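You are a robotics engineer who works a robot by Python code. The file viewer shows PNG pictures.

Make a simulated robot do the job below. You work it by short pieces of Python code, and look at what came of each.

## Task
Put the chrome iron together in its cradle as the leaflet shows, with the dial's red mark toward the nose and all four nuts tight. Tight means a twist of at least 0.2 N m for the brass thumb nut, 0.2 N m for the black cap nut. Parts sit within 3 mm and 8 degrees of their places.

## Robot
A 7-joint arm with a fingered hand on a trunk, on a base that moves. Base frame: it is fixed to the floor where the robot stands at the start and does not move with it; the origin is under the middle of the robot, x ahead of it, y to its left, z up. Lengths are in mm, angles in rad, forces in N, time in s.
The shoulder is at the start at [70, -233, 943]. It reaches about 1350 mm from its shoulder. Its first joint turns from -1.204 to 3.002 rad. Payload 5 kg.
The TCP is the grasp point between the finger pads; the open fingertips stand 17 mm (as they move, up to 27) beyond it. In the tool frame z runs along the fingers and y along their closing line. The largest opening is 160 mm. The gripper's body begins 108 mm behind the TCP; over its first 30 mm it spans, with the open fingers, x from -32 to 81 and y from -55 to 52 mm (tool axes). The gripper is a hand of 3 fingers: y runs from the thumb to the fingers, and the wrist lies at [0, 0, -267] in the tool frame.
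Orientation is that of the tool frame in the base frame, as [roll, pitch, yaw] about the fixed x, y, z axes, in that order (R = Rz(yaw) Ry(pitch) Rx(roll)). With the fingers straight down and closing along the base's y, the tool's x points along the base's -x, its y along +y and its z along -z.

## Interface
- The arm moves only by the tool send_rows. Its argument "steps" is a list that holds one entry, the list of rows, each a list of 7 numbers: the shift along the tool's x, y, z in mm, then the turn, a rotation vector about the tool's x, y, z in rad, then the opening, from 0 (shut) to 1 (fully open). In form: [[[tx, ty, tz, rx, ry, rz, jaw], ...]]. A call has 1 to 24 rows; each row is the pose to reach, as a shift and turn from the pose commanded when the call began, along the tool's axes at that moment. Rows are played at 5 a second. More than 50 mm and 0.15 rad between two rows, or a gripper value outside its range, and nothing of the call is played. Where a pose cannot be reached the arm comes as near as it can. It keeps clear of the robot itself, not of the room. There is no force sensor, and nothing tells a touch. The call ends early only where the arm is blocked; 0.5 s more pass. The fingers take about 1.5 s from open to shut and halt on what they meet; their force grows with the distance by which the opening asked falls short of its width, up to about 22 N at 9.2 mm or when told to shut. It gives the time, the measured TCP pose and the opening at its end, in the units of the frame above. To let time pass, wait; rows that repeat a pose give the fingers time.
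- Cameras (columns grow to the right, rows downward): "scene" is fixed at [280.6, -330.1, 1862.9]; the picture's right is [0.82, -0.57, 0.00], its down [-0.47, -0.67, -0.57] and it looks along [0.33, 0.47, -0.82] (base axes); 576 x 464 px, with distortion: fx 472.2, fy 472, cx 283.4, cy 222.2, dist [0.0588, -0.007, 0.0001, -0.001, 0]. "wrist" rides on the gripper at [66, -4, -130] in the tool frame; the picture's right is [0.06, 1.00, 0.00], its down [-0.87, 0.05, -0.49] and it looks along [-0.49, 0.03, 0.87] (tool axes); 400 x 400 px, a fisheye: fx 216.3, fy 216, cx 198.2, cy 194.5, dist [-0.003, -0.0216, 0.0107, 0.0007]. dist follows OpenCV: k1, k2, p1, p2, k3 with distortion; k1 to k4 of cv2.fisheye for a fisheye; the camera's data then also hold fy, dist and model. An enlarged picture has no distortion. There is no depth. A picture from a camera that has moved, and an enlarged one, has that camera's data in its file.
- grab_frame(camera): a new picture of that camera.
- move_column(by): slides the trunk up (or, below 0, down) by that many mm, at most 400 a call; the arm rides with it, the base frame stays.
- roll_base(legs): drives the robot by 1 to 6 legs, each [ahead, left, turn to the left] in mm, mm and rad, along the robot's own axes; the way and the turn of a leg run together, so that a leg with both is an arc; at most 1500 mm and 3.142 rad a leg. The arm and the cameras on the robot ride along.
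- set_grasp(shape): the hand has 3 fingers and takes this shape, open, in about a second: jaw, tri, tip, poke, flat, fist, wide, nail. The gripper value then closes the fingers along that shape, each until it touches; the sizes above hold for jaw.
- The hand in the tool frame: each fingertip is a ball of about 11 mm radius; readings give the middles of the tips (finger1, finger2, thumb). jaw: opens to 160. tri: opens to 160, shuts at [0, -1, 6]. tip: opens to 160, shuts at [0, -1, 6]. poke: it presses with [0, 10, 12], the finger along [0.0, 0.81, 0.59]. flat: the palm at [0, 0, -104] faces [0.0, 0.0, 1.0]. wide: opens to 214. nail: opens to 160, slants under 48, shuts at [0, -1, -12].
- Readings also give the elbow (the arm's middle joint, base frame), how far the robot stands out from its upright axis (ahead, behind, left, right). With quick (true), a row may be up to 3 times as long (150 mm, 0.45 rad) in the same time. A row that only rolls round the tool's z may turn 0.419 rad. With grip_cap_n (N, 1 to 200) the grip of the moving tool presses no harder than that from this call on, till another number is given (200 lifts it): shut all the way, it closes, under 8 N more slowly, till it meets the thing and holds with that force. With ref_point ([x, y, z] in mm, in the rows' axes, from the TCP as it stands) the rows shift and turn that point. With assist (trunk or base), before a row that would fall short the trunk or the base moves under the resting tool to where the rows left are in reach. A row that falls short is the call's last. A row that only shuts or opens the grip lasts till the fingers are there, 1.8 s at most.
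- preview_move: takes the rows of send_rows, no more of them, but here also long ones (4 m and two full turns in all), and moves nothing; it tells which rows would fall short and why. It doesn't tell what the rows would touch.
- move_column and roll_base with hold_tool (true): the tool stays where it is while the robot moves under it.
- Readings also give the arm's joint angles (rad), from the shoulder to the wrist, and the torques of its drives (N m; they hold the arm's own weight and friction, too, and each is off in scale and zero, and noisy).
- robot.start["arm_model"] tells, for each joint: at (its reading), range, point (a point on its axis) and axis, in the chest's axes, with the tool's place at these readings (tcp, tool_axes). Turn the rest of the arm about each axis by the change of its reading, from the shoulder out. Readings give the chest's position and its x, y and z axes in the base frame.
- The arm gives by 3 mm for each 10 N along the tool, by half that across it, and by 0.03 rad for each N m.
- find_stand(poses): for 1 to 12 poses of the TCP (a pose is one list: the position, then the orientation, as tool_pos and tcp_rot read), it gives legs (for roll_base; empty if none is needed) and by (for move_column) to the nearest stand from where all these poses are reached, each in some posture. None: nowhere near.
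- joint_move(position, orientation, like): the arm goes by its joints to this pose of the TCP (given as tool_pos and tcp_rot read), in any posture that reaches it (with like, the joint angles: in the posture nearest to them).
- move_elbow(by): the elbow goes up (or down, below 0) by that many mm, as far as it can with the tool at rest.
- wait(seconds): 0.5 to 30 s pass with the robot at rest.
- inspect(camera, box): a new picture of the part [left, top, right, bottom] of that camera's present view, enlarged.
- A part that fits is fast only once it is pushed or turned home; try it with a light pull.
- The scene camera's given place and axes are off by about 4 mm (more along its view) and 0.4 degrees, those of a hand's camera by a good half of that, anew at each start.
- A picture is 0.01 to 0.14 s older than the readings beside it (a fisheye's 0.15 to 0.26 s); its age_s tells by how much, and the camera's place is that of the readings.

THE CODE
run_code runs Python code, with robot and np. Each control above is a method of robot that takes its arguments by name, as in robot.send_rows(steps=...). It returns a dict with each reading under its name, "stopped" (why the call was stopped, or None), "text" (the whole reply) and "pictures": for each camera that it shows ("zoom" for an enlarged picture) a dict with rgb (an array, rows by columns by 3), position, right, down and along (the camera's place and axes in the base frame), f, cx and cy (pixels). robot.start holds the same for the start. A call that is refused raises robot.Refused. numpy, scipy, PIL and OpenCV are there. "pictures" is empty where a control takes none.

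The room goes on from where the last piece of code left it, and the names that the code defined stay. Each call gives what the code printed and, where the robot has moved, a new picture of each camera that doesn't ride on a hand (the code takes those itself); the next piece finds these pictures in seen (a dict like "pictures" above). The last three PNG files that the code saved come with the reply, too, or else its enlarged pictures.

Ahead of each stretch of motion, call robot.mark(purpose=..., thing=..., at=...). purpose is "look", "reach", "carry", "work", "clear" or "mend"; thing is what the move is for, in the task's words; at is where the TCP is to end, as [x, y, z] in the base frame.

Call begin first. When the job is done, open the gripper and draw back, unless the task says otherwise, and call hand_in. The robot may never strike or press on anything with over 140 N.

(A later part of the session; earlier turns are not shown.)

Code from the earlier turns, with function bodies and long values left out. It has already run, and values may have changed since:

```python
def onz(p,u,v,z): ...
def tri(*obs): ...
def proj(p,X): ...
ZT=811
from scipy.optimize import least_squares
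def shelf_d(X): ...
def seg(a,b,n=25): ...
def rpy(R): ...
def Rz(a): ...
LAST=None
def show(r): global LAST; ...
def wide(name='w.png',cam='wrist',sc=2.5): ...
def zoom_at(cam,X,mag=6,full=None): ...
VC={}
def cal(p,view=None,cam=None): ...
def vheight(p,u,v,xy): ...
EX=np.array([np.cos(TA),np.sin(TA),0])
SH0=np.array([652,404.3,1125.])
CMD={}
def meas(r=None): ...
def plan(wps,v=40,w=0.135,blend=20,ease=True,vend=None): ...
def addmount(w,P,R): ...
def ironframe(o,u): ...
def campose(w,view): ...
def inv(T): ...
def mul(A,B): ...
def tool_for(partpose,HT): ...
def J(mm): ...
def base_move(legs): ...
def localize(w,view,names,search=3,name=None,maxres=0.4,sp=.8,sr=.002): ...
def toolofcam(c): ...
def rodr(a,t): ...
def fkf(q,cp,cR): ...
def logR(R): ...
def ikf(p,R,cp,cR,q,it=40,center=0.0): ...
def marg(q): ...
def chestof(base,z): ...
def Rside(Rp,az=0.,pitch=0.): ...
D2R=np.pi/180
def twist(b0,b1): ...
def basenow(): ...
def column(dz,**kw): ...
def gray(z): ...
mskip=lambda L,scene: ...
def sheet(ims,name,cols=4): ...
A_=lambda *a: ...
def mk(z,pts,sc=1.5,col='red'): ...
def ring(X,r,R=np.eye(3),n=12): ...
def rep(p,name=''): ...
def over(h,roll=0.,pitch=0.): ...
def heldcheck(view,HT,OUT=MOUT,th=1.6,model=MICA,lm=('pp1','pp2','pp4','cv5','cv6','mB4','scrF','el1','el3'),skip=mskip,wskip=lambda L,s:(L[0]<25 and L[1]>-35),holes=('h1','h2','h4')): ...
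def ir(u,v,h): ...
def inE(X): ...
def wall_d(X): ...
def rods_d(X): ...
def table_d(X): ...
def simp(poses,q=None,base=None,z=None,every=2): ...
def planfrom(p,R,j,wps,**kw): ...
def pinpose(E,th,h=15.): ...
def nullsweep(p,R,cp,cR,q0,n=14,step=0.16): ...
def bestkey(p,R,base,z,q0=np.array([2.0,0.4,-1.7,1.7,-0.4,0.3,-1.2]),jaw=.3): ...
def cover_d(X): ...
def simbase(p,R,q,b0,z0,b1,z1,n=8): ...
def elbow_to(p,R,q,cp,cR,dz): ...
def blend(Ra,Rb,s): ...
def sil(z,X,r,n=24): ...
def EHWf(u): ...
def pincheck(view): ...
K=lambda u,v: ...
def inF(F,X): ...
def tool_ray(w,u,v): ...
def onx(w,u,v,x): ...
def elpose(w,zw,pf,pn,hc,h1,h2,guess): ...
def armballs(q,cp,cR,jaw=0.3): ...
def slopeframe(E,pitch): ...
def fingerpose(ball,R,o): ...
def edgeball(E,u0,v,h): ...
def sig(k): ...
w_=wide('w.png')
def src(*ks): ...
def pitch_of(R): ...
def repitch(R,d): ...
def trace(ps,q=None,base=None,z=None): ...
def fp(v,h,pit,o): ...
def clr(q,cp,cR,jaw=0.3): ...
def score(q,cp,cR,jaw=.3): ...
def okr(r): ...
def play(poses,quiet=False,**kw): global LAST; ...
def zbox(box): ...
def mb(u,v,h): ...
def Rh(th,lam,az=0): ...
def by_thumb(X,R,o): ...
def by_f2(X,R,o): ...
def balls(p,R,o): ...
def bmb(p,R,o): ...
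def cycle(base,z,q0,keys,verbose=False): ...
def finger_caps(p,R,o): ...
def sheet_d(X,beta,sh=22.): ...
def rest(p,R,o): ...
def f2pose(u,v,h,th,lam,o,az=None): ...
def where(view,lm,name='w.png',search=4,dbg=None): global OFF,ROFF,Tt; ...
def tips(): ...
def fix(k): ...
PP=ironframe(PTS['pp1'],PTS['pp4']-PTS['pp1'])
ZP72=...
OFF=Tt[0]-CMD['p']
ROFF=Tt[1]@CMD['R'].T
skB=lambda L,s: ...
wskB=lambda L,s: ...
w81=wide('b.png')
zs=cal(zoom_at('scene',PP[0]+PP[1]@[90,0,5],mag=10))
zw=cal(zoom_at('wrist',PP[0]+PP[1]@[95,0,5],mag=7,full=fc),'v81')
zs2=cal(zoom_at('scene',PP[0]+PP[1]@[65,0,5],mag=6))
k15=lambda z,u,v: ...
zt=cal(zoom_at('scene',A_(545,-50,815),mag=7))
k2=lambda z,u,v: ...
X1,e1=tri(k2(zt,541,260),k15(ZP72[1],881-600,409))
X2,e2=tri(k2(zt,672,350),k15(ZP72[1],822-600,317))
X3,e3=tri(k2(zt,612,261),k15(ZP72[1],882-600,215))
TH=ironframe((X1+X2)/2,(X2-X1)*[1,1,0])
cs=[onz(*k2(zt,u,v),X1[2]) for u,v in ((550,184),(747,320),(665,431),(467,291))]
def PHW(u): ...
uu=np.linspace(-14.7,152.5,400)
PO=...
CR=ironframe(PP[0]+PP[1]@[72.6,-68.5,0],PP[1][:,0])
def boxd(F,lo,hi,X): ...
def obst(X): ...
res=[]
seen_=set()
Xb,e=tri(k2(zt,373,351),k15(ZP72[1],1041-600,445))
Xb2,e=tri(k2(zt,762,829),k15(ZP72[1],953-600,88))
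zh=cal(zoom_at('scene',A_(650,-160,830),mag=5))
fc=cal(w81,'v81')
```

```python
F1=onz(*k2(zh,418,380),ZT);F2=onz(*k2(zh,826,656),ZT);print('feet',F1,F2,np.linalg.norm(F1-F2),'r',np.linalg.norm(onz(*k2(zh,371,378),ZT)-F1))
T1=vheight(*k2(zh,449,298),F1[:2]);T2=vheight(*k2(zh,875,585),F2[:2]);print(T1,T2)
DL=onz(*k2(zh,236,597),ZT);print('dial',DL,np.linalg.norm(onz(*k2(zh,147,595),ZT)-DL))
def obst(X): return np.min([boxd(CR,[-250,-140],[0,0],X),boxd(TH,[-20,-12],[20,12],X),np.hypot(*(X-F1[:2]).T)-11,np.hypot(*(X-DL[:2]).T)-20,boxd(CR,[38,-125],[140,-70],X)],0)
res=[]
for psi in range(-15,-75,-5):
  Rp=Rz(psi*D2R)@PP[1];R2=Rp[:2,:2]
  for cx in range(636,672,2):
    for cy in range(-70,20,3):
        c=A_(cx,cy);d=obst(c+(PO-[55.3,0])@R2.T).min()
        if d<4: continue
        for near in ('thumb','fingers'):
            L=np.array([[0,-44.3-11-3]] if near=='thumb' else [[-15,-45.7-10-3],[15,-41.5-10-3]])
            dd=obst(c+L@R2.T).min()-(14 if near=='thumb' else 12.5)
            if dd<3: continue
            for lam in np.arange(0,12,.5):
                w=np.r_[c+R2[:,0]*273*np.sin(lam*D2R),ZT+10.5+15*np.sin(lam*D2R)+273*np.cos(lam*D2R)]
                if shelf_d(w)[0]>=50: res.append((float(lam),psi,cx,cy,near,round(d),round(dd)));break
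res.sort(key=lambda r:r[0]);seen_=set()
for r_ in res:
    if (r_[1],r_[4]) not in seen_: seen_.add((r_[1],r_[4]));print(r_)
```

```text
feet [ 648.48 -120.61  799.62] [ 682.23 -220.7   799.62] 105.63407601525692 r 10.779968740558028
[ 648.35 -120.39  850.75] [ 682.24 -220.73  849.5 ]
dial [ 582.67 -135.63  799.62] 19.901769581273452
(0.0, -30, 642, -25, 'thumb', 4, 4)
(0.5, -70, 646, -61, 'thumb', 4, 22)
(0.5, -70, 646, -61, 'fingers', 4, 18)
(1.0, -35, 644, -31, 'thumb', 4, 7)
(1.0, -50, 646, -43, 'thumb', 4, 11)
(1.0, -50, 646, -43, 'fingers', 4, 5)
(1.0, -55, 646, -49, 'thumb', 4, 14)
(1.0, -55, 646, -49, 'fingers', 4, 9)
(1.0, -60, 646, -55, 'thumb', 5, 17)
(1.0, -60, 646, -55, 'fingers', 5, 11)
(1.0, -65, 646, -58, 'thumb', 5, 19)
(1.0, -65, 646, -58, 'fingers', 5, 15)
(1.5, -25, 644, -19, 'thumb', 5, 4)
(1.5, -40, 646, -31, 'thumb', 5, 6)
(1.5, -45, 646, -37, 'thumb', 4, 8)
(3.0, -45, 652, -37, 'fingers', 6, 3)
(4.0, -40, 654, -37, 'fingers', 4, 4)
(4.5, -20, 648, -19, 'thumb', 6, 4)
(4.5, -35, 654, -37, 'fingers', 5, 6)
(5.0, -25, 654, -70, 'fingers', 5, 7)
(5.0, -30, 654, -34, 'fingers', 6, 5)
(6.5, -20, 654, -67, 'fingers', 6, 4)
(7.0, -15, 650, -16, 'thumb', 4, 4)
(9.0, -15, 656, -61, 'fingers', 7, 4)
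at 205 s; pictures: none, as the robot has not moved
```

```python
def plate_at(cx,cy,psi):
    R=Rz(psi*D2R)@PP[1];return (A_(cx,cy,PP[0][2])-R@[55.3,0,0],R)
def Rg_(F,lam,th=0.): return Rside(F[1],0,(90-th)*D2R)@rodr([0,1,0],-lam*D2R)   # wrist leans toward the nose
def grip(F,ut,lam,hf,ht,o):
    # thumb at u=ut on the far edge, lowest finger at height hf, thumb at ht
    th=least_squares(lambda t:[(Rg_(F,lam,t[0])@(A_(0,-o/2-12,5)-A_(15,o/2+10.8,6)))[2]-(ht-hf)],[0.]).x[0]
    R=Rg_(F,lam,th);dT=F[1].T@R@A_(0,-o/2-12,5);dF=F[1].T@R@A_(15,o/2+10.8,6)
    u=ut-dT[0];vT=PHW(ut)+11;vF=-PHW(u+dF[0] if lam>12 else ut)-9.7;v=((vT-dT[1])+(vF-dF[1]))/2
    return F[0]+F[1]@[u,v,hf-8-dF[2]],R
c0=PP[0]+PP[1]@[55.3,0,0];print(c0)
PATH=[(c0[0],c0[1],0),(672,8,-13),(662,-20,-35),(648.5,-45,-52)]
for a,b_ in zip(PATH[:-1],PATH[1:]):
    for s in np.linspace(0,1,5):
        c=A_(*a)*(1-s)+A_(*b_)*s;F=plate_at(*c);R2=F[1][:2,:2]
        print(c.round(),'plate',round(obst(F[0][:2]+PO@R2.T).min()),'fingers',np.round(obst(F[0][:2]+np.array([[75,-50.5],[47,-54]])@R2.T)-12.5),end=' | ')
print()
G0=grip(PP,62,28,11.5,12.4,88);FT=plate_at(*PATH[-1]);G1=grip(FT,62,22,11.5,12.4,88);G2=grip(FT,55.3,1.5,10.4,11.9,88)
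HTP=mul(inv(G2),FT);G3=tool_for(over(125),HTP);G4=tool_for(over(13.2),HTP)
print(G0[0],G2[0],G3[0],G4[0])
qs=np.array([2.0,0.4,-1.7,1.7,-0.4,1.3,-1.2])
for bx,by in ((86,462),(100,560),(76,395)):
  for hd in (-0.3,-0.55,-0.8):
    for zc in (700,800,900):
        s=[bestkey(p,R,[bx,by,hd],zc,q0=qs,jaw=.55)[0] for p,R in (G0,G2,G3,G4)]
        print(bx,by,hd,zc,np.round(s))
```

```text
[674.54  45.21 807.62]
[675.  45.   0.] plate 22 fingers [6. 2.] | [674.  36.  -3.] plate 23 fingers [6. 1.] | [673.  27.  -6.] plate 22 fingers [8. 1.] | [673.  17. -10.] plate 22 fingers [12.  1.] | [672.   8. -13.] plate 22 fingers [17.  1.] | [672.   8. -13.] plate 22 fingers [17.  1.] | [670.   1. -18.] plate 16 fingers [18.  0.] | [667.  -6. -24.] plate 16 fingers [19.  1.] | [664. -13. -30.] plate 18 fingers [20.  2.] | [662. -20. -35.] plate 19 fingers [18.  4.] | [662. -20. -35.] plate 19 fingers [18.  4.] | [659. -26. -39.] plate 16 fingers [15.  5.] | [655. -32. -44.] plate 10 fingers [12.  8.] | [652. -39. -48.] plate 6 fingers [10. 10.] | [648. -45. -52.] plate 6 fingers [ 7. 14.] | 
[676.98  36.27 819.97] [648.43 -45.12 816.46] [529.45 147.57 953.3 ] [529.45 147.57 841.5 ]
86 462 -0.3 700 [-12.   3.  -2.  17.]
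86 462 -0.3 800 [-17.   4.  16.  28.]
86 462 -0.3 900 [-17.   4.  28.  28.]
86 462 -0.55 700 [ 8.  4. 10. 28.]
86 462 -0.55 800 [ 0.  4. 26. 28.]
86 462 -0.55 900 [-5.  4. 40. 28.]
86 462 -0.8 700 [19.  4. 15. 28.]
86 462 -0.8 800 [ 9.  4. 31. 28.]
86 462 -0.8 900 [ 2.  4. 45. 28.]
100 560 -0.3 700 [-50.  -8.  -3.  10.]
100 560 -0.3 800 [-45.  -1.   9.  19.]
100 560 -0.3 900 [-35.   0.  18.  25.]
100 560 -0.55 700 [-5. -3.  8. 24.]
100 560 -0.55 800 [-10.   3.  22.  28.]
100 560 -0.55 900 [-17.   2.  34.  28.]
100 560 -0.8 700 [13.  4. 15. 28.]
100 560 -0.8 800 [ 6.  4. 30. 28.]
100 560 -0.8 900 [ 0.  4. 44. 28.]
76 395 -0.3 700 [ 1.  4.  2. 22.]
76 395 -0.3 800 [-3.  4. 21. 28.]
76 395 -0.3 900 [-13.   4.  35.  28.]
76 395 -0.55 700 [11.  4. 12. 28.]
76 395 -0.55 800 [ 5.  4. 29. 28.]
76 395 -0.55 900 [-3.  4. 43. 28.]
76 395 -0.8 700 [21.  4. 15. 28.]
76 395 -0.8 800 [12.  4. 32. 28.]
76 395 -0.8 900 [ 4.  4. 46. 28.]
at 205 s; pictures: none, as the robot has not moved
```

```python
def Gp(k,lam): return grip(plate_at(*PATH[k]),62,lam,11.5,12.4,88)
GH=(G0[0]+[-4,0,28],G0[1])
GL1=(G2[0]+[-28,8,22],G2[1]);GL2=(A_(580,0,955),blend(G2[1],G3[1],.4))
keysP=[GH,G0,Gp(1,28),Gp(2,27),Gp(3,20),G2,GL1,GL2,G3,G4]
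for base,zc in (([86,462,-.8],720),([86,462,-.8],780),([86,462,-.95],750),([80,420,-.85],750),([86,462,-1.1],750)):
    cp,cR=chestof(base,zc);S=[q for q in nullsweep(GH[0],GH[1],cp,cR,qs,n=24,step=.1) if marg(q).min()>0.05]
    S=sorted(S,key=lambda q:q[2])
    for q in S[::3]:
        w,qe,els=cycle(base,zc,q,keysP);w0=cycle(base,zc,q,keysP[:5])[0];print(base,zc,q,'shelf in drag',w0['shelf'],list(w.values()),els[-1])
```

```text
[86, 462, -0.8] 720 [ 2.52  0.09 -2.49  1.37  0.41  1.5   0.13] shelf in drag -1 [-1, 116, 28, 47, 203, 85, -20] [  63.  282. 1274.]
[86, 462, -0.8] 720 [ 2.52  0.1  -2.4   1.38 -0.05  1.5  -0.24] shelf in drag -2 [-2, 116, 28, 47, 199, 85, -10] [  41.  188. 1275.]
[86, 462, -0.8] 720 [ 2.5   0.09 -2.31  1.36 -0.51  1.5  -0.62] shelf in drag -12 [-12, 116, 28, 47, 204, 85, -1] [  54.   86. 1252.]
[86, 462, -0.8] 720 [ 2.47  0.06 -2.25  1.29 -0.96  1.5  -1.  ] shelf in drag -31 [-31, 116, 28, 47, 218, 85, -4] [ 103.  -18. 1196.]
[86, 462, -0.8] 720 [ 2.45  0.02 -2.23  1.23 -1.24  1.51 -1.27] shelf in drag -54 [-54, 116, 28, 47, 230, 85, -30] [ 135.  -61. 1158.]
[86, 462, -0.8] 780 [ 2.51  0.08 -2.5   1.45  0.18  1.41 -0.1 ] shelf in drag -2 [-2, 116, 28, 47, 203, 85, -12] [  70.  229. 1333.]
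[86, 462, -0.8] 780 [ 2.48  0.11 -2.37  1.45 -0.28  1.4  -0.45] shelf in drag -11 [-11, 116, 28, 47, 203, 85, -1] [  64.  112. 1317.]
[86, 462, -0.8] 780 [ 2.43  0.12 -2.23  1.4  -0.75  1.38 -0.8 ] shelf in drag -22 [-22, 116, 28, 47, 213, 85, 15] [  94.   -2. 1267.]
[86, 462, -0.8] 780 [ 2.35  0.11 -2.09  1.32 -1.2   1.33 -1.14] shelf in drag -45 [-45, 116, 28, 47, 231, 85, -14] [ 145.  -85. 1196.]
[86, 462, -0.95] 750 [ 2.39 -0.08 -2.48  1.18  1.1   1.52  0.72] shelf in drag -1 [-1, 116, 28, 47, 199, 85, -99] [ 137.  388. 1263.]
[86, 462, -0.95] 750 [ 2.44 -0.06 -2.44  1.26  0.67  1.5   0.32] shelf in drag -1 [-1, 116, 28, 47, 191, 85, -19] [ 103.  345. 1283.]
[86, 462, -0.95] 750 [ 2.46 -0.03 -2.37  1.31  0.22  1.5  -0.06] shelf in drag -1 [-1, 116, 28, 47, 182, 85, -9] [  61.  256. 1299.]
[86, 462, -0.95] 750 [ 2.46 -0.03 -2.28  1.31 -0.24  1.5  -0.43] shelf in drag -7 [-7, 116, 28, 47, 180, 85, -1] [  50.  157. 1290.]
[86, 462, -0.95] 750 [ 2.41 -0.17 -2.21  1.1  -1.38  1.57 -1.49] shelf in drag -60 [-60, 116, 28, 47, 210, 85, -30] [ 138.  -60. 1159.]
[86, 462, -0.95] 750 [ 2.41 -0.14 -2.18  1.14 -1.26  1.54 -1.35] shelf in drag -60 [-60, 116, 28, 47, 210, 85, -30] [ 138.  -60. 1159.]
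[80, 420, -0.85] 750 [ 2.51  0.   -2.49  1.39  0.56  1.42  0.26] shelf in drag -1 [-1, 116, 28, 47, 194, 85, -17] [  76.  284. 1295.]
[80, 420, -0.85] 750 [ 2.51  0.04 -2.37  1.42  0.1   1.43 -0.1 ] shelf in drag -1 [-1, 116, 28, 47, 188, 85, -10] [  50.  183. 1304.]
[80, 420, -0.85] 750 [ 2.48  0.05 -2.25  1.4  -0.37  1.43 -0.46] shelf in drag -10 [-10, 116, 28, 47, 191, 85, 0] [  58.   77. 1286.]
[80, 420, -0.85] 750 [ 2.43  0.04 -2.13  1.35 -0.83  1.41 -0.82] shelf in drag -21 [-21, 116, 28, 47, 203, 85, 16] [ 101.  -27. 1236.]
[80, 420, -0.85] 750 [ 2.36  0.02 -2.02  1.26 -1.28  1.37 -1.18] shelf in drag -47 [-47, 116, 28, 47, 224, 85, -24] [ 158. -101. 1168.]
[86, 462, -1.1] 750 [ 2.35 -0.19 -2.31  1.1   0.88  1.6   0.54] shelf in drag -1 [-1, 116, 28, 47, 180, 85, -20] [ 139.  392. 1255.]
[86, 462, -1.1] 750 [ 2.32 -0.19 -2.3   1.07  1.01  1.62  0.68] shelf in drag -1 [-1, 116, 28, 47, 186, 85, -24] [ 163.  415. 1239.]
[86, 462, -1.1] 750 [ 2.41 -0.17 -2.27  1.19  0.3   1.56  0.01] shelf in drag -1 [-1, 116, 28, 47, 165, 85, -8] [  69.  289. 1290.]
[86, 462, -1.1] 750 [ 2.24 -0.19 -2.22  1.    1.24  1.72  0.96] shelf in drag -1 [-1, 116, 28, 47, 191, 85, -29] [ 182.  431. 1224.]
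[86, 462, -1.1] 750 [ 2.43 -0.19 -2.18  1.17 -0.44  1.56 -0.64] shelf in drag -11 [-11, 116, 28, 47, 164, 85, 5] [  53.  137. 1271.]
at 205 s; pictures: none, as the robot has not moved
```

```python
def detail(base,zc,q,keys,jaw=.55):
    cp,cR=chestof(base,zc)
    for (p0,R0),(p1,R1) in zip([keys[0]]+keys[:-1],keys):
        for s in (.33,.66,1): q,e=ikf(p0*(1-s)+p1*s,blend(R0,R1,s),cp,cR,q)
        P=fkf(q,cp,cR)[2];print(p1.round(),q,'j5',P[4].round(),int(shelf_d(P[4:5])[0]-60),'wr',P[5].round(),int(shelf_d(P[5:6])[0]-46),clr(q,cp,cR,jaw)['shelf'],int(100*marg(q).min()))
detail([80,420,-.85],750,A_(2.48,0.05,-2.25,1.4,-0.37,1.43,-0.46),keysP)
print()
detail([80,420,-.85],680,A_(2.48,0.05,-2.25,1.4,-0.37,1.43,-0.46),keysP)
print(shelf_d(A_(670,-100,1100)[None]),SH0,EX)
```

```text
[673.  36. 848.] [ 2.48  0.05 -2.25  1.4  -0.37  1.43 -0.46] j5 [ 611.  -62. 1119.] 3 wr [ 694.  -88. 1083.] -6 -13 31
[677.  36. 820.] [ 2.45  0.05 -2.25  1.43 -0.37  1.39 -0.46] j5 [ 616.  -64. 1095.] 5 wr [ 698.  -88. 1055.] 21 5 31
[672.  -1. 820.] [ 2.44  0.14 -2.22  1.46 -0.44  1.29 -0.33] j5 [ 586.  -99. 1098.] 34 wr [ 665. -127. 1055.] 27 25 34
[659. -29. 820.] [ 2.44  0.26 -2.14  1.58 -0.57  1.06 -0.06] j5 [ 531. -111. 1105.] 87 wr [ 607. -139. 1057.] 57 57 42
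[643. -52. 819.] [ 2.5   0.26 -2.15  1.63 -0.69  0.95  0.14] j5 [ 512.  -84. 1121.] 103 wr [ 582. -120. 1070.] 64 64 41
[648. -45. 816.] [ 2.62 -0.01 -2.31  1.53 -0.82  1.07  0.01] j5 [ 587.   12. 1128.] 24 wr [ 643.  -50. 1083.] 4 4 25
[620. -37. 838.] [ 2.67  0.03 -2.3   1.58 -0.83  1.09  0.01] j5 [ 559.   20. 1149.] 52 wr [ 615.  -42. 1105.] 15 15 27
[580.   0. 955.] [ 2.86 -0.   -2.37  1.54 -0.74  1.32 -0.34] j5 [ 515.   61. 1246.] 125 wr [ 577.   -6. 1222.] 78 56 11
[529. 148. 953.] [ 2.97  0.05 -2.18  1.73 -0.59  1.31 -0.52] j5 [ 448.  181. 1246.] 177 wr [ 530.  141. 1220.] 109 89 0
[529. 148. 842.] [ 2.85  0.08 -2.12  1.9  -0.57  1.08 -0.42] j5 [ 452.  170. 1153.] 151 wr [ 530.  141. 1108.] 89 89 11

[673.  36. 848.] [ 2.52  0.04 -2.25  1.31 -0.38  1.55 -0.45] j5 [ 609.  -57. 1109.] 6 wr [ 694.  -88. 1083.] -6 -9 29
[677.  36. 820.] [ 2.5   0.04 -2.25  1.34 -0.38  1.5  -0.45] j5 [ 614.  -59. 1085.] 11 wr [ 698.  -88. 1055.] 21 10 29
[672.  -1. 820.] [ 2.49  0.12 -2.22  1.37 -0.47  1.4  -0.34] j5 [ 584.  -93. 1089.] 38 wr [ 665. -127. 1055.] 27 27 34
[659. -29. 820.] [ 2.49  0.24 -2.13  1.49 -0.61  1.18 -0.08] j5 [ 530. -103. 1098.] 89 wr [ 607. -139. 1057.] 57 57 43
[643. -52. 819.] [ 2.55  0.24 -2.15  1.54 -0.74  1.07  0.09] j5 [ 512.  -75. 1114.] 103 wr [ 582. -121. 1070.] 64 64 41
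[648. -45. 816.] [ 2.69 -0.05 -2.36  1.44 -0.84  1.21 -0.06] j5 [ 589.   20. 1116.] 22 wr [ 643.  -50. 1083.] 4 4 20
[620. -37. 838.] [ 2.74 -0.02 -2.35  1.48 -0.85  1.23 -0.06] j5 [ 561.   29. 1137.] 49 wr [ 615.  -42. 1105.] 15 15 21
[580.   0. 955.] [ 2.92 -0.07 -2.47  1.41 -0.71  1.48 -0.39] j5 [ 517.   67. 1231.] 115 wr [ 577.   -6. 1222.] 78 56 5
[529. 148. 953.] [ 3.03  0.01 -2.25  1.61 -0.56  1.45 -0.57] j5 [ 448.  186. 1232.] 172 wr [ 530.  141. 1220.] 109 89 -6
[529. 148. 842.] [ 2.93  0.07 -2.16  1.8  -0.57  1.22 -0.47] j5 [ 449.  176. 1141.] 154 wr [ 530.  141. 1108.] 89 89 3
[23.34] [ 651.48  409.7  1122.22] [ 1.    0.05 -0.  ]
at 205 s; pictures: none, as the robot has not moved
```

```python
G0=grip(PP,63,37,11.8,12.6,88);GHr=grip(PP,63,42,32,33,94);GH=GHr
GL1=(G2[0]+[-28,8,20],G2[1]);GL2=(A_(575,10,950),blend(G2[1],G3[1],.4))
def Gp(k,lam): return grip(plate_at(*PATH[k]),63,lam,11.8,12.6,88)
keysP=[GH,G0,Gp(1,33),Gp(2,29),Gp(3,22),G2,GL1,GL2,G3,G4]
BN=[82,430,-.85];ZN=790
cp,cR=chestof(BN,ZN);S=sorted([q for q in nullsweep(GH[0],GH[1],cp,cR,qs,n=24,step=.1) if marg(q).min()>0.05],key=lambda q:q[2])
for q in S[::2]:
    w,qe,els=cycle(BN,ZN,q,keysP);w0=cycle(BN,ZN,q,keysP[:5])[0];print(q,'shelf in drag',w0['shelf'],list(w.values()),els[-1])
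```

```text
[ 2.29  0.05 -2.48  1.3   1.08  1.41  0.72] shelf in drag 45 [4, 115, 28, 42, 206, 91, -29] [ 123.  349. 1312.]
[ 2.31  0.09 -2.42  1.35  0.78  1.43  0.48] shelf in drag 45 [4, 115, 28, 42, 205, 91, -28] [ 118.  342. 1315.]
[ 2.31  0.12 -2.35  1.39  0.48  1.44  0.24] shelf in drag 45 [4, 115, 28, 42, 197, 91, -15] [  86.  272. 1335.]
[ 2.31  0.14 -2.27  1.41  0.17  1.44 -0.  ] shelf in drag 39 [4, 115, 28, 42, 192, 91, -9] [  68.  196. 1341.]
[ 2.29  0.16 -2.19  1.41 -0.14  1.44 -0.24] shelf in drag 23 [4, 115, 28, 42, 192, 91, -2] [  66.  116. 1331.]
[ 2.27  0.16 -2.11  1.39 -0.45  1.44 -0.48] shelf in drag 7 [4, 115, 28, 42, 197, 91, 8] [  80.   37. 1306.]
[ 2.24  0.14 -2.04  1.35 -0.76  1.43 -0.73] shelf in drag -10 [-10, 115, 28, 42, 206, 91, 22] [ 109.  -36. 1264.]
[ 2.21  0.12 -1.97  1.3  -1.06  1.41 -0.97] shelf in drag -30 [-30, 116, 28, 42, 219, 91, -5] [ 147.  -93. 1212.]
[ 2.17  0.09 -1.9   1.23 -1.35  1.38 -1.21] shelf in drag -49 [-49, 115, 28, 42, 225, 91, -25] [ 183. -128. 1164.]
at 205 s; pictures: none, as the robot has not moved
```

```python
qGH=ikf(GH[0],GH[1],cp,cR,A_(2.285,0.16,-2.17,1.41,-0.21,1.44,-0.3))[0]
POST=(A_(490,40,985),grip(PP,63,30,32,40,94)[1])
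qb=qGH
for s in np.linspace(0,1,8)[1:]: qb=ikf(GH[0]*(1-s)+POST[0]*s,blend(GH[1],POST[1],s),cp,cR,qb)[0]
print(qb,fkf(qb,cp,cR)[2][3].round(),clr(qb,cp,cR))
b0=basenow();cp0,cR0=chestof(b0,ZN);pP,RP,_,_=fkf(qb,cp0,cR0);print('pre',pP.round())
for s in np.linspace(0,1,5):
    bb=b0*(1-s)+A_(*BN)*s;print(fkf(qb,*chestof(bb,ZN))[0].round(),clr(qb,*chestof(bb,ZN)))
q0=np.array(LAST['joint angles'])
for s in np.linspace(0,1,9):
    q=q0+(qb-q0)*s;p,R,P,A=fkf(q,cp0,cR0);print(p.round(),P[3].round(),clr(q,cp0,cR0))
```

```text
[ 2.71  0.36 -2.26  1.72 -0.26  1.46 -0.34] [ -17.  -71. 1269.] {'shelf': 126, 'wall': 301, 'rods': 119, 'table': 212, 'back': 178, 'cover': 300}
pre [560. 466. 985.]
[560. 466. 985.] {'shelf': 48, 'wall': 214, 'rods': 179, 'table': 210, 'back': 226, 'cover': 247}
[543. 359. 985.] {'shelf': 66, 'wall': 235, 'rods': 124, 'table': 210, 'back': 219, 'cover': 227}
[526. 252. 985.] {'shelf': 85, 'wall': 257, 'rods': 106, 'table': 210, 'back': 212, 'cover': 235}
[508. 146. 985.] {'shelf': 105, 'wall': 279, 'rods': 100, 'table': 210, 'back': 200, 'cover': 270}
[490.  40. 985.] {'shelf': 126, 'wall': 301, 'rods': 119, 'table': 212, 'back': 178, 'cover': 300}
[ 449.  170. 1056.] [-142.  194.  731.] {'shelf': 245, 'wall': 450, 'rods': 139, 'table': 190, 'back': 87, 'cover': 379}
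[ 529.  261. 1067.] [-91. 175. 783.] {'shelf': 156, 'wall': 361, 'rods': 94, 'table': 194, 'back': 137, 'cover': 313}
[ 586.  352. 1066.] [-46. 168. 846.] {'shelf': 81, 'wall': 286, 'rods': 133, 'table': 198, 'back': 182, 'cover': 274}
[ 623.  432. 1052.] [ -8. 175. 918.] {'shelf': 22, 'wall': 227, 'rods': 165, 'table': 193, 'back': 220, 'cover': 256}
[ 642.  491. 1027.] [ 21. 196. 995.] {'shelf': 31, 'wall': 185, 'rods': 197, 'table': 181, 'back': 229, 'cover': 255}
[644. 523. 998.] [  41.  232. 1072.] {'shelf': 33, 'wall': 162, 'rods': 216, 'table': 168, 'back': 233, 'cover': 236}
[632. 526. 975.] [  51.  283. 1146.] {'shelf': 35, 'wall': 158, 'rods': 214, 'table': 163, 'back': 234, 'cover': 228}
[605. 504. 968.] [  52.  347. 1212.] {'shelf': 37, 'wall': 174, 'rods': 195, 'table': 176, 'back': 231, 'cover': 239}
[560. 466. 985.] [  43.  423. 1269.] {'shelf': 48, 'wall': 214, 'rods': 179, 'table': 210, 'back': 226, 'cover': 247}
at 205 s; pictures: none, as the robot has not moved
```

```python
POST=(A_(462,40,985),POST[1]);qb=qGH
for s in np.linspace(0,1,8)[1:]: qb=ikf(GH[0]*(1-s)+POST[0]*s,blend(GH[1],POST[1],s),cp,cR,qb)[0]
pP,RP,_,_=fkf(qb,cp0,cR0)
print(min(min(clr(q0+(qb-q0)*s,cp0,cR0).values()) for s in np.linspace(0,1,17)),qb)
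robot.mark(purpose='reach',thing='pressure plate',at=[float(x) for x in G0[0]])
column(ZN-LAST['chest position'][2])
r=show(robot.joint_move(position=[float(x) for x in pP],orientation=[float(x) for x in rpy(RP)],like=[float(x) for x in qb]))
CMD['p'],CMD['R']=pP.copy(),RP.copy();print(meas()[0]-pP,np.array(r['joint angles'])-qb)
if not r['stopped'] and np.abs(np.array(r['joint angles'])-qb).max()<.25:
    base_move([twist(basenow(),BN)])
w82=wide('w.png')
```

```text
19 [ 2.75  0.4  -2.27  1.77 -0.26  1.45 -0.35]
t 207.4 pos [446.5, 165.8, 1049.3] rot [-1.664, 0.016, -1.632] open 19.8 stopped None
  q [ 1.28  0.95 -0.33  2.03 -1.07  0.1  -1.35] elbow [-140.7, 196.0, 729.5] base [206.4, 906.3, -0.982] chest z 790.7 shelf: 576.0 484.0 230.0
t 214.6 pos [532.7, 470.2, 986.3] rot [3.138, 0.523, -1.653] open 19.9 stopped None
  q [ 2.74  0.4  -2.25  1.77 -0.32  1.45 -0.38] elbow [14.5, 421.9, 1269.7] base [206.4, 906.3, -0.982] chest z 794.1 shelf: 241.0 154.0 127.0
[0.84 0.52 1.3 ] [-0.01  0.    0.03  0.   -0.05 -0.01 -0.03]
t 217.8 pos [467.5, 47.1, 985.5] rot [3.137, 0.524, -1.517] open 19.9 stopped None
  q [ 2.74  0.4  -2.25  1.77 -0.32  1.45 -0.38] elbow [-39.9, -70.3, 1270.0] base [80.6, 438.6, -0.845] chest z 794.3 shelf: 307.0 216.0 203.0
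  err [ 4.86 -3.42  0.5 ]
at 218 s; pictures: scene, w.png
```

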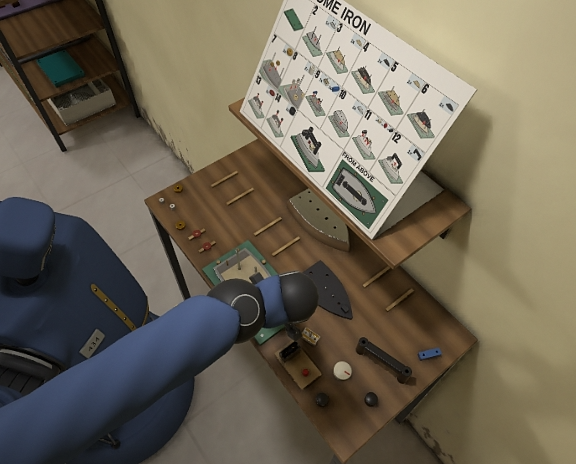

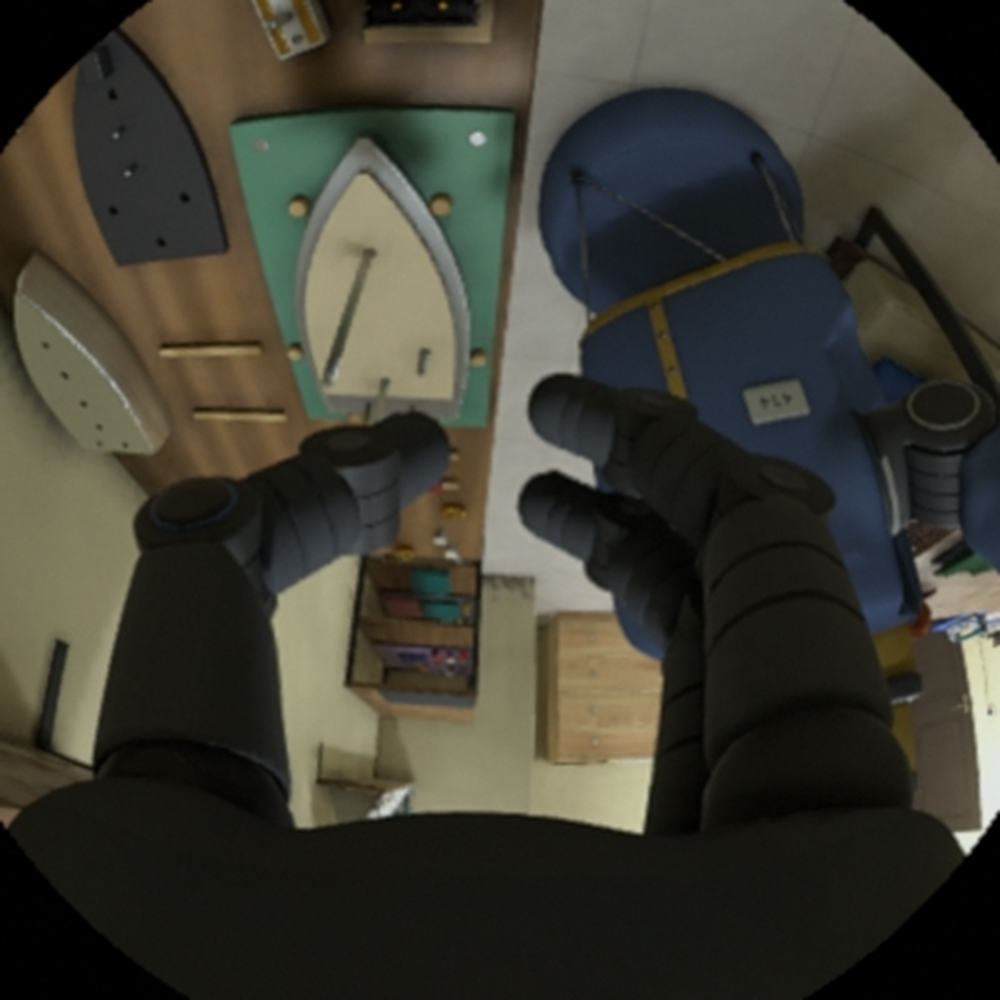

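```python
def armballs(q,cp,cR,jaw=0.3):
    p,R,P,A=fkf(q,cp,cR);pip=np.interp(jaw*160,[0,41,87,160],[51,64,72,69])
    X=[seg(P[2],P[3],8),seg(P[3],P[4],14),P[4:5],seg(P[4],P[5],3),P[5:6],seg(P[5],p-150*R[:,2],4)]
    r=[np.full(8,68),np.linspace(62,59,14),[60],np.full(3,45),[46],np.full(4,38)]
    H=np.array([[66,-4,-130],[40,0,-135],[15,35,-120],[-15,35,-120],[0,-35,-120],[0,-pip,-55],[15,pip,-55],[-15,pip,-55]]);X.append(p+H@R.T);r.append([20,15,20,20,22,17,15,15])
    return np.vstack(X),np.concatenate(r)
def tiprods(ps):
    return round(float(min((rods_d(np.array(balls(p,R,j*160)))-12).min() for p,R,j in ps)))
wp=[(A_(560,28,945),blend(CMD['R'],GH[1],.5),J(70),40),(GH[0]+[-25,0,18],GH[1],J(94),35),(GH[0]-[3,0,0],GH[1],J(94),14)]
ps=plan(wp,v=40);q=simp(ps,every=0);print(tiprods(ps))
r=play(ps+[ps[-1]]*2)
w83=where('v83',['pp1','pp2','pp3','pp4','cv4','cv5','cv6','scrF','scrN'],search=6)
print([np.round(inF(PP,X)+[0,0,8],1) for X in tips()],LAST['fingertips'])
```

```text
worst {'shelf': 12, 'wall': 108, 'rods': 79, 'table': 59, 'back': 177, 'cover': 95, 'm': 26}
40
t 220.9 pos [680.1, 32.1, 841.6] rot [3.032, 0.729, -1.591] open 93.3 stopped None
  q [ 2.29  0.16 -2.17  1.4  -0.27  1.44 -0.36] elbow [194.4, -133.6, 1150.3] base [80.7, 439.0, -0.845] chest z 794.6 shelf: 79.0 73.0 93.0
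  err [ 6.04 -2.18  0.35] [-0.05 -0.11  0.17] {'shelf': 18, 'wall': 109, 'rods': 110, 'table': 62, 'back': 247, 'cover': 98}
loc v83 ['pp1', 'pp2', 'pp3', 'cv4', 'scrN'] res [0.4 0.3 0.6 0.3 0.7] world corr [-0.61  1.88  0.89] [-0.03 -0.23 -0.2 ] sd [0.23 0.37 0.16]
true-cmd [ 5.67 -1.02  0.71] [-0.1  -0.44  0.05]
[array([ 73.8, -54.6,  31.8]), array([ 51.3, -51.7,  52.8]), array([64.1, 63.3, 34.2])] [[14.7, 58.2, 7.0], [-16.2, 56.9, 6.3], [-0.1, -59.2, 5.0]]
at 221 s; pictures: scene, w.png, dbg.png
```

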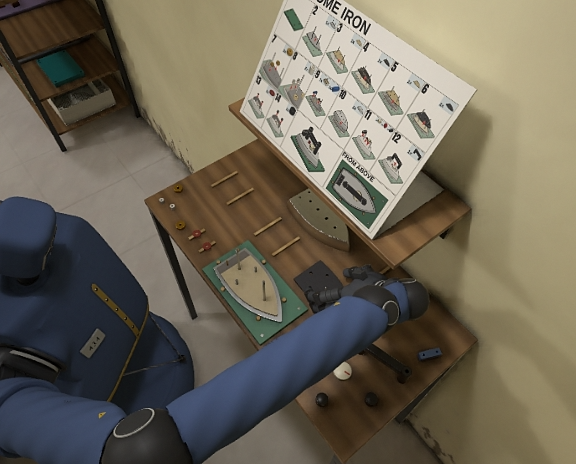

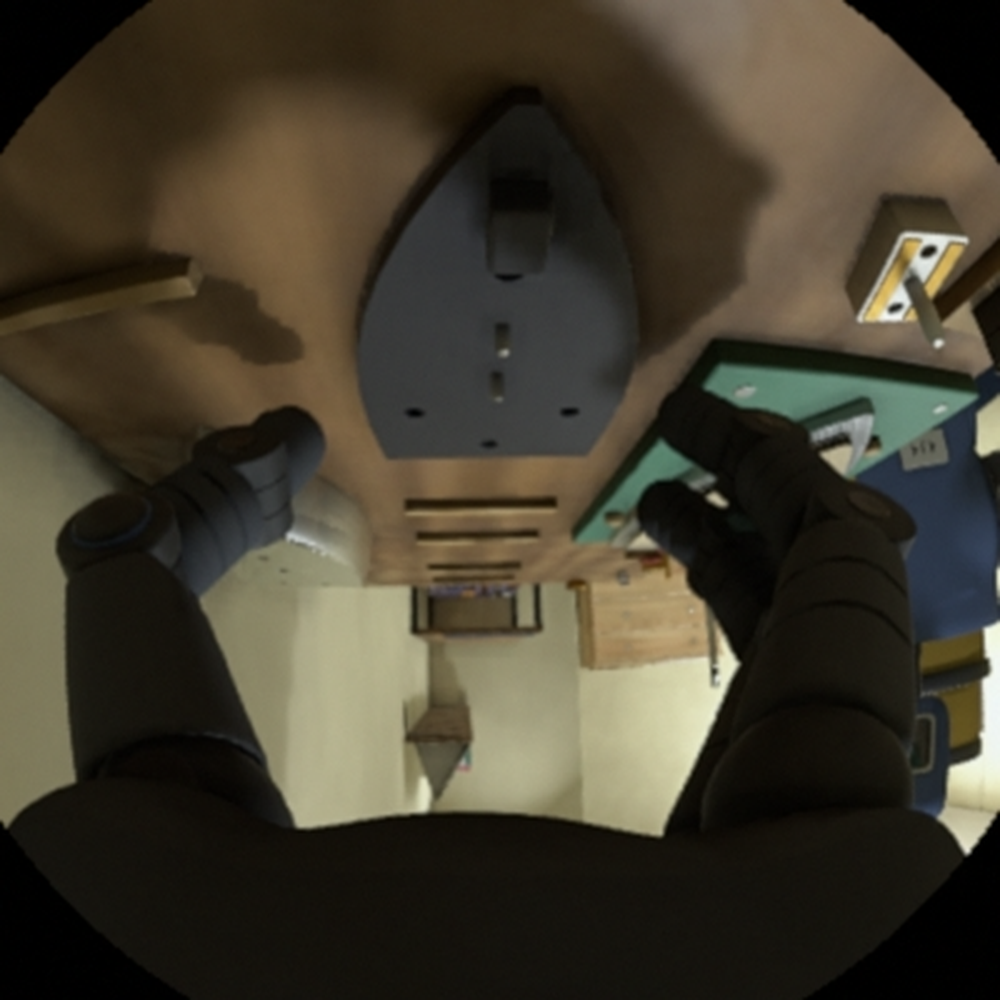

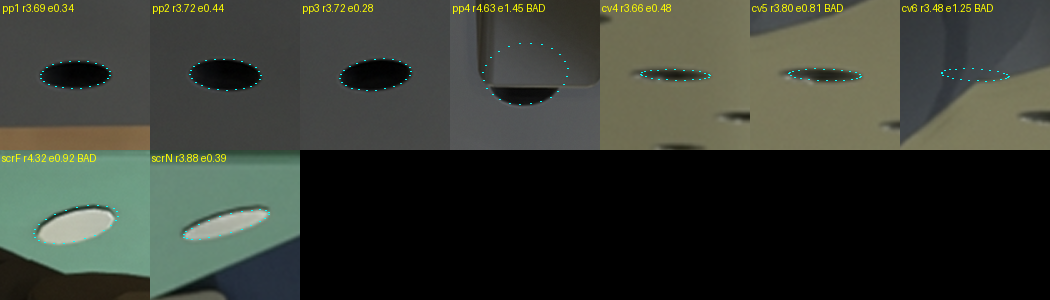

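```python
print([np.round(inF(PP,X)+[0,0,8],1) for X in balls(*G0,88)])
k0=fix(grip(PP,63,39.5,23,24,88));k1=fix(G0)
ps=plan([k0+(J(88),6),k1+(J(88),5)],v=6);q=simp(ps,every=0)
r=play(ps+[ps[-1]]+[k1+(J(74),)]*3,grip_cap_n=200)
print(LAST['fingertips'])
w84=wide('w.png')
```

```text
[array([ 74.4, -53.7,  11.8]), array([ 50.4, -52.2,  29.8]), array([63. , 57.5, 12.6])]
worst {'shelf': 19, 'wall': 109, 'rods': 94, 'table': 40, 'back': 245, 'cover': 87, 'm': 33}
t 223.2 pos [676.3, 32.2, 823.5] rot [3.037, 0.65, -1.579] open 79.1 stopped None
  q [ 2.34  0.13 -2.23  1.44 -0.27  1.4  -0.39] elbow [200.3, -112.6, 1166.8] base [80.6, 439.0, -0.845] chest z 794.7 shelf: 75.0 68.0 90.0
  err [ 4.86 -3.44  3.46] [ 0.29 -0.31  0.31] {'shelf': 15, 'wall': 113, 'rods': 104, 'table': 46, 'back': 247, 'cover': 92}
[[15.2, 51.7, 6.2], [-14.7, 46.9, 6.2], [0.2, -53.1, 4.4]]
at 223 s; pictures: scene, w.png
```

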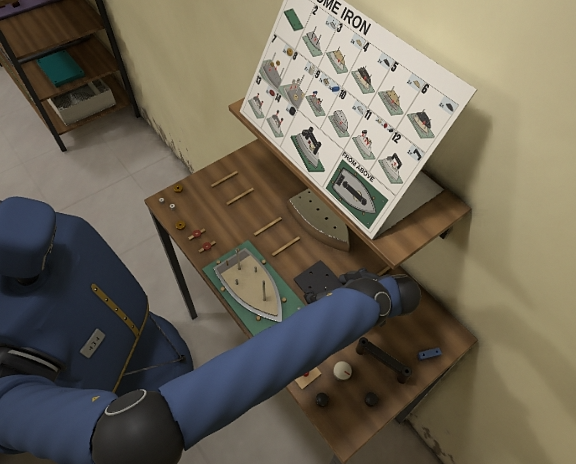

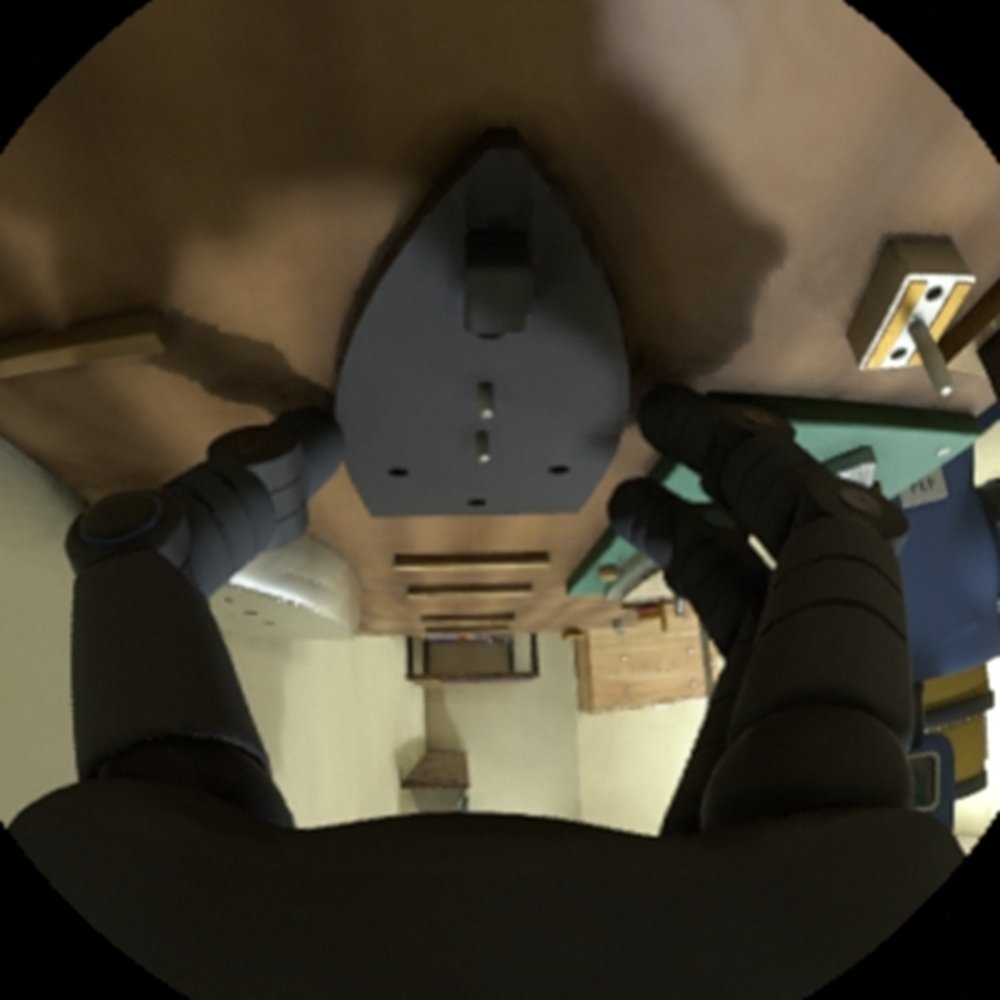

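```python
OFFh,ROFFh=OFF.copy(),ROFF.copy()
addmount(w84,*meas());localize(w84,'v84',['pp1','pp2','pp3','scrN'],search=4,maxres=.7,sp=2,sr=.004,name='dbg.png')
Tt=toolofcam(campose(w84,'v84'));print(Tt[0]-CMD['p'],np.degrees(logR(Tt[1]@CMD['R'].T)))
print([np.round(inF(PP,X)+[0,0,8],1) for X in tips()])
fc=cal(w84,'v84');T_=tips()
zs_=[cal(zoom_at('wrist',X,mag=4,full=fc),'v84') for X in (T_[0],T_[2])]
sheet([mk(z,sil(z,X,r_)+[PP[0]+PP[1]@[u,s*PHW(u),h] for u in range(40,100,5) for h in (0,-8)],sc=2) for z,X,r_,s in zip(zs_,(T_[0],T_[2]),(10.2,11.7),(-1,1))],'a.png',2)
```

```text
loc v84 ['pp1', 'pp2', 'pp3', 'scrN'] res [0.3 0.3 0.6 0.4] world corr [-0.14  0.91 -0.06] [-0.01 -0.2  -0.02] sd [0.36 0.48 0.27]
[ 3.46 -2.51  2.67] [ 0.29 -0.5   0.23]
[array([ 75.9, -52.9,  13.1]), array([ 52.1, -46.7,  30.8]), array([64.7, 52.4, 15.2])]
at 223 s; pictures: dbg.png, a.png
```

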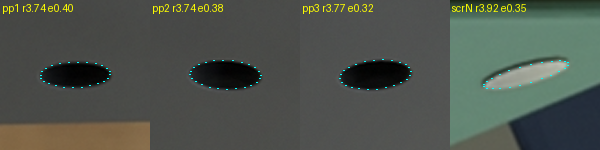

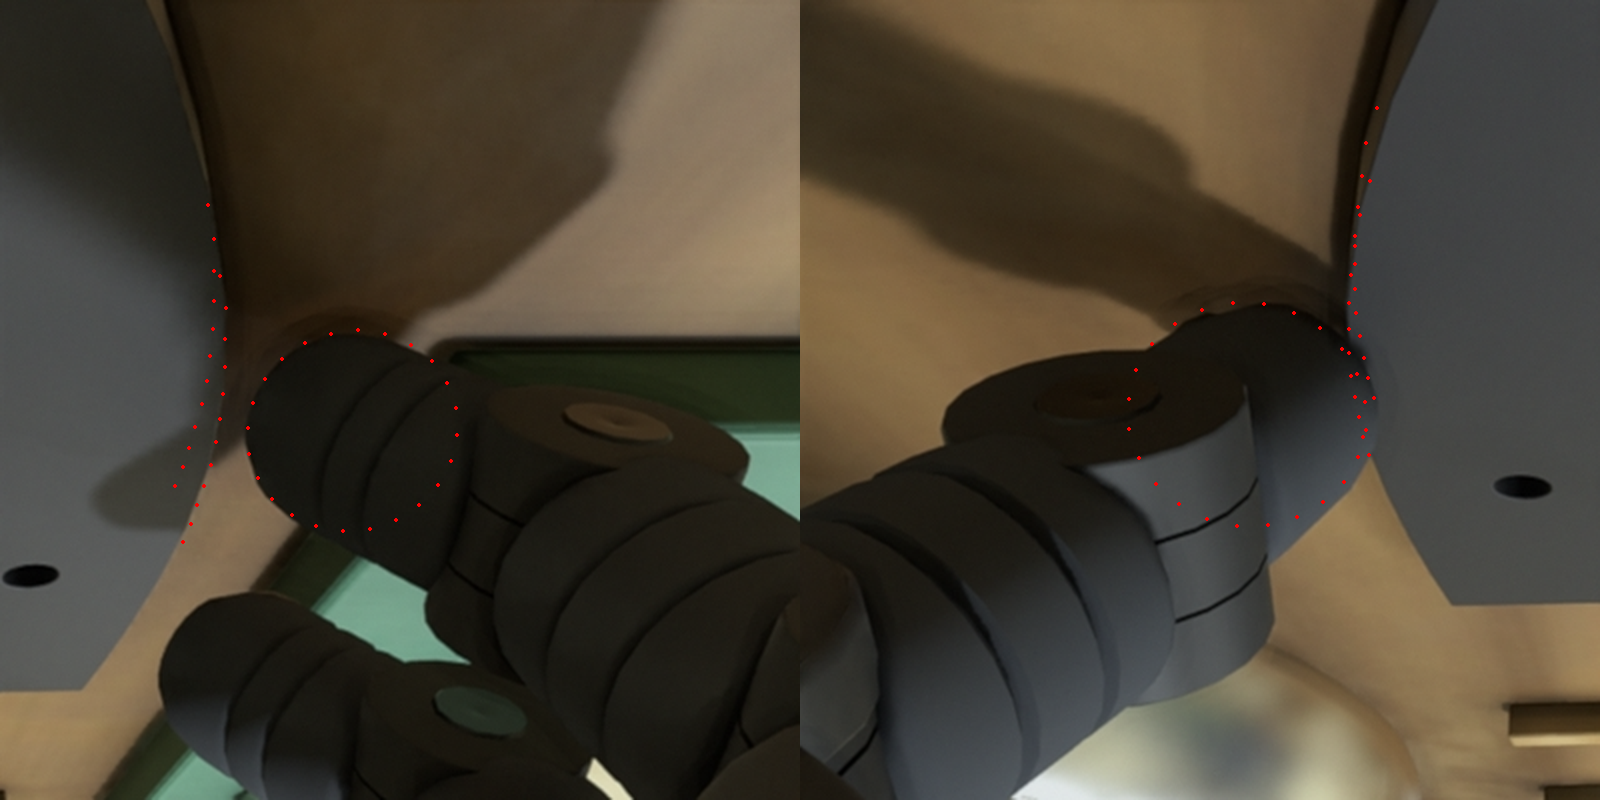

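```python
p=CMD['p']+[1.5,0,2.2];R=CMD['R']
r=play([(p,R,J(74)),(p,R,J(71)),(p,R,J(71)),(p,R,J(71))])
w85=wide('w.png');addmount(w85,*meas());localize(w85,'v85',['pp1','pp2','pp3','scrN'],search=4,maxres=.7,sp=2,sr=.004,name='dbg.png')
Tt=toolofcam(campose(w85,'v85'));print(Tt[0]-CMD['p'],np.degrees(logR(Tt[1]@CMD['R'].T)),LAST['fingertips'])
print([np.round(inF(PP,X)+[0,0,8],1) for X in tips()])
fc=cal(w85,'v85');T_=tips()
zs_=[cal(zoom_at('wrist',X,mag=4,full=fc),'v85') for X in (T_[0],T_[2])]
sheet([mk(z,sil(z,X,r_)+[PP[0]+PP[1]@[u,s*PHW(u),h] for u in range(40,100,5) for h in (0,-8)],sc=1.5) for z,X,r_,s in zip(zs_,(T_[0],T_[2]),(10.2,11.7),(-1,1))],'a.png',2)
```

```text
t 224.6 pos [677.3, 31.8, 823.8] rot [3.035, 0.647, -1.581] open 72.1 stopped None
  q [ 2.34  0.13 -2.23  1.43 -0.27  1.41 -0.39] elbow [201.0, -111.9, 1171.4] base [80.6, 439.0, -0.845] chest z 794.6 shelf: 74.0 67.0 90.0
  err [ 4.36 -3.84  1.56] [ 0.12 -0.22  0.27] {'shelf': 13, 'wall': 111, 'rods': 105, 'table': 46, 'back': 248, 'cover': 92}
loc v85 ['pp1', 'pp2', 'pp3', 'scrN'] res [0.2 0.2 0.4 0.4] world corr [ 1.55 -0.35  0.28] [-0.03 -0.17  0.16] sd [0.36 0.48 0.28]
[ 4.66 -2.46  0.82] [ 0.14 -0.36  0.36] [[14.9, 49.3, 6.2], [-15.4, 41.8, 5.4], [-0.1, -49.4, 5.4]]
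[array([ 75.9, -47.8,  13.6]), array([ 52.2, -38.9,  31.9]), array([63.8, 51.3, 15.1])]
at 225 s; pictures: scene, w.png, dbg.png, a.png
```

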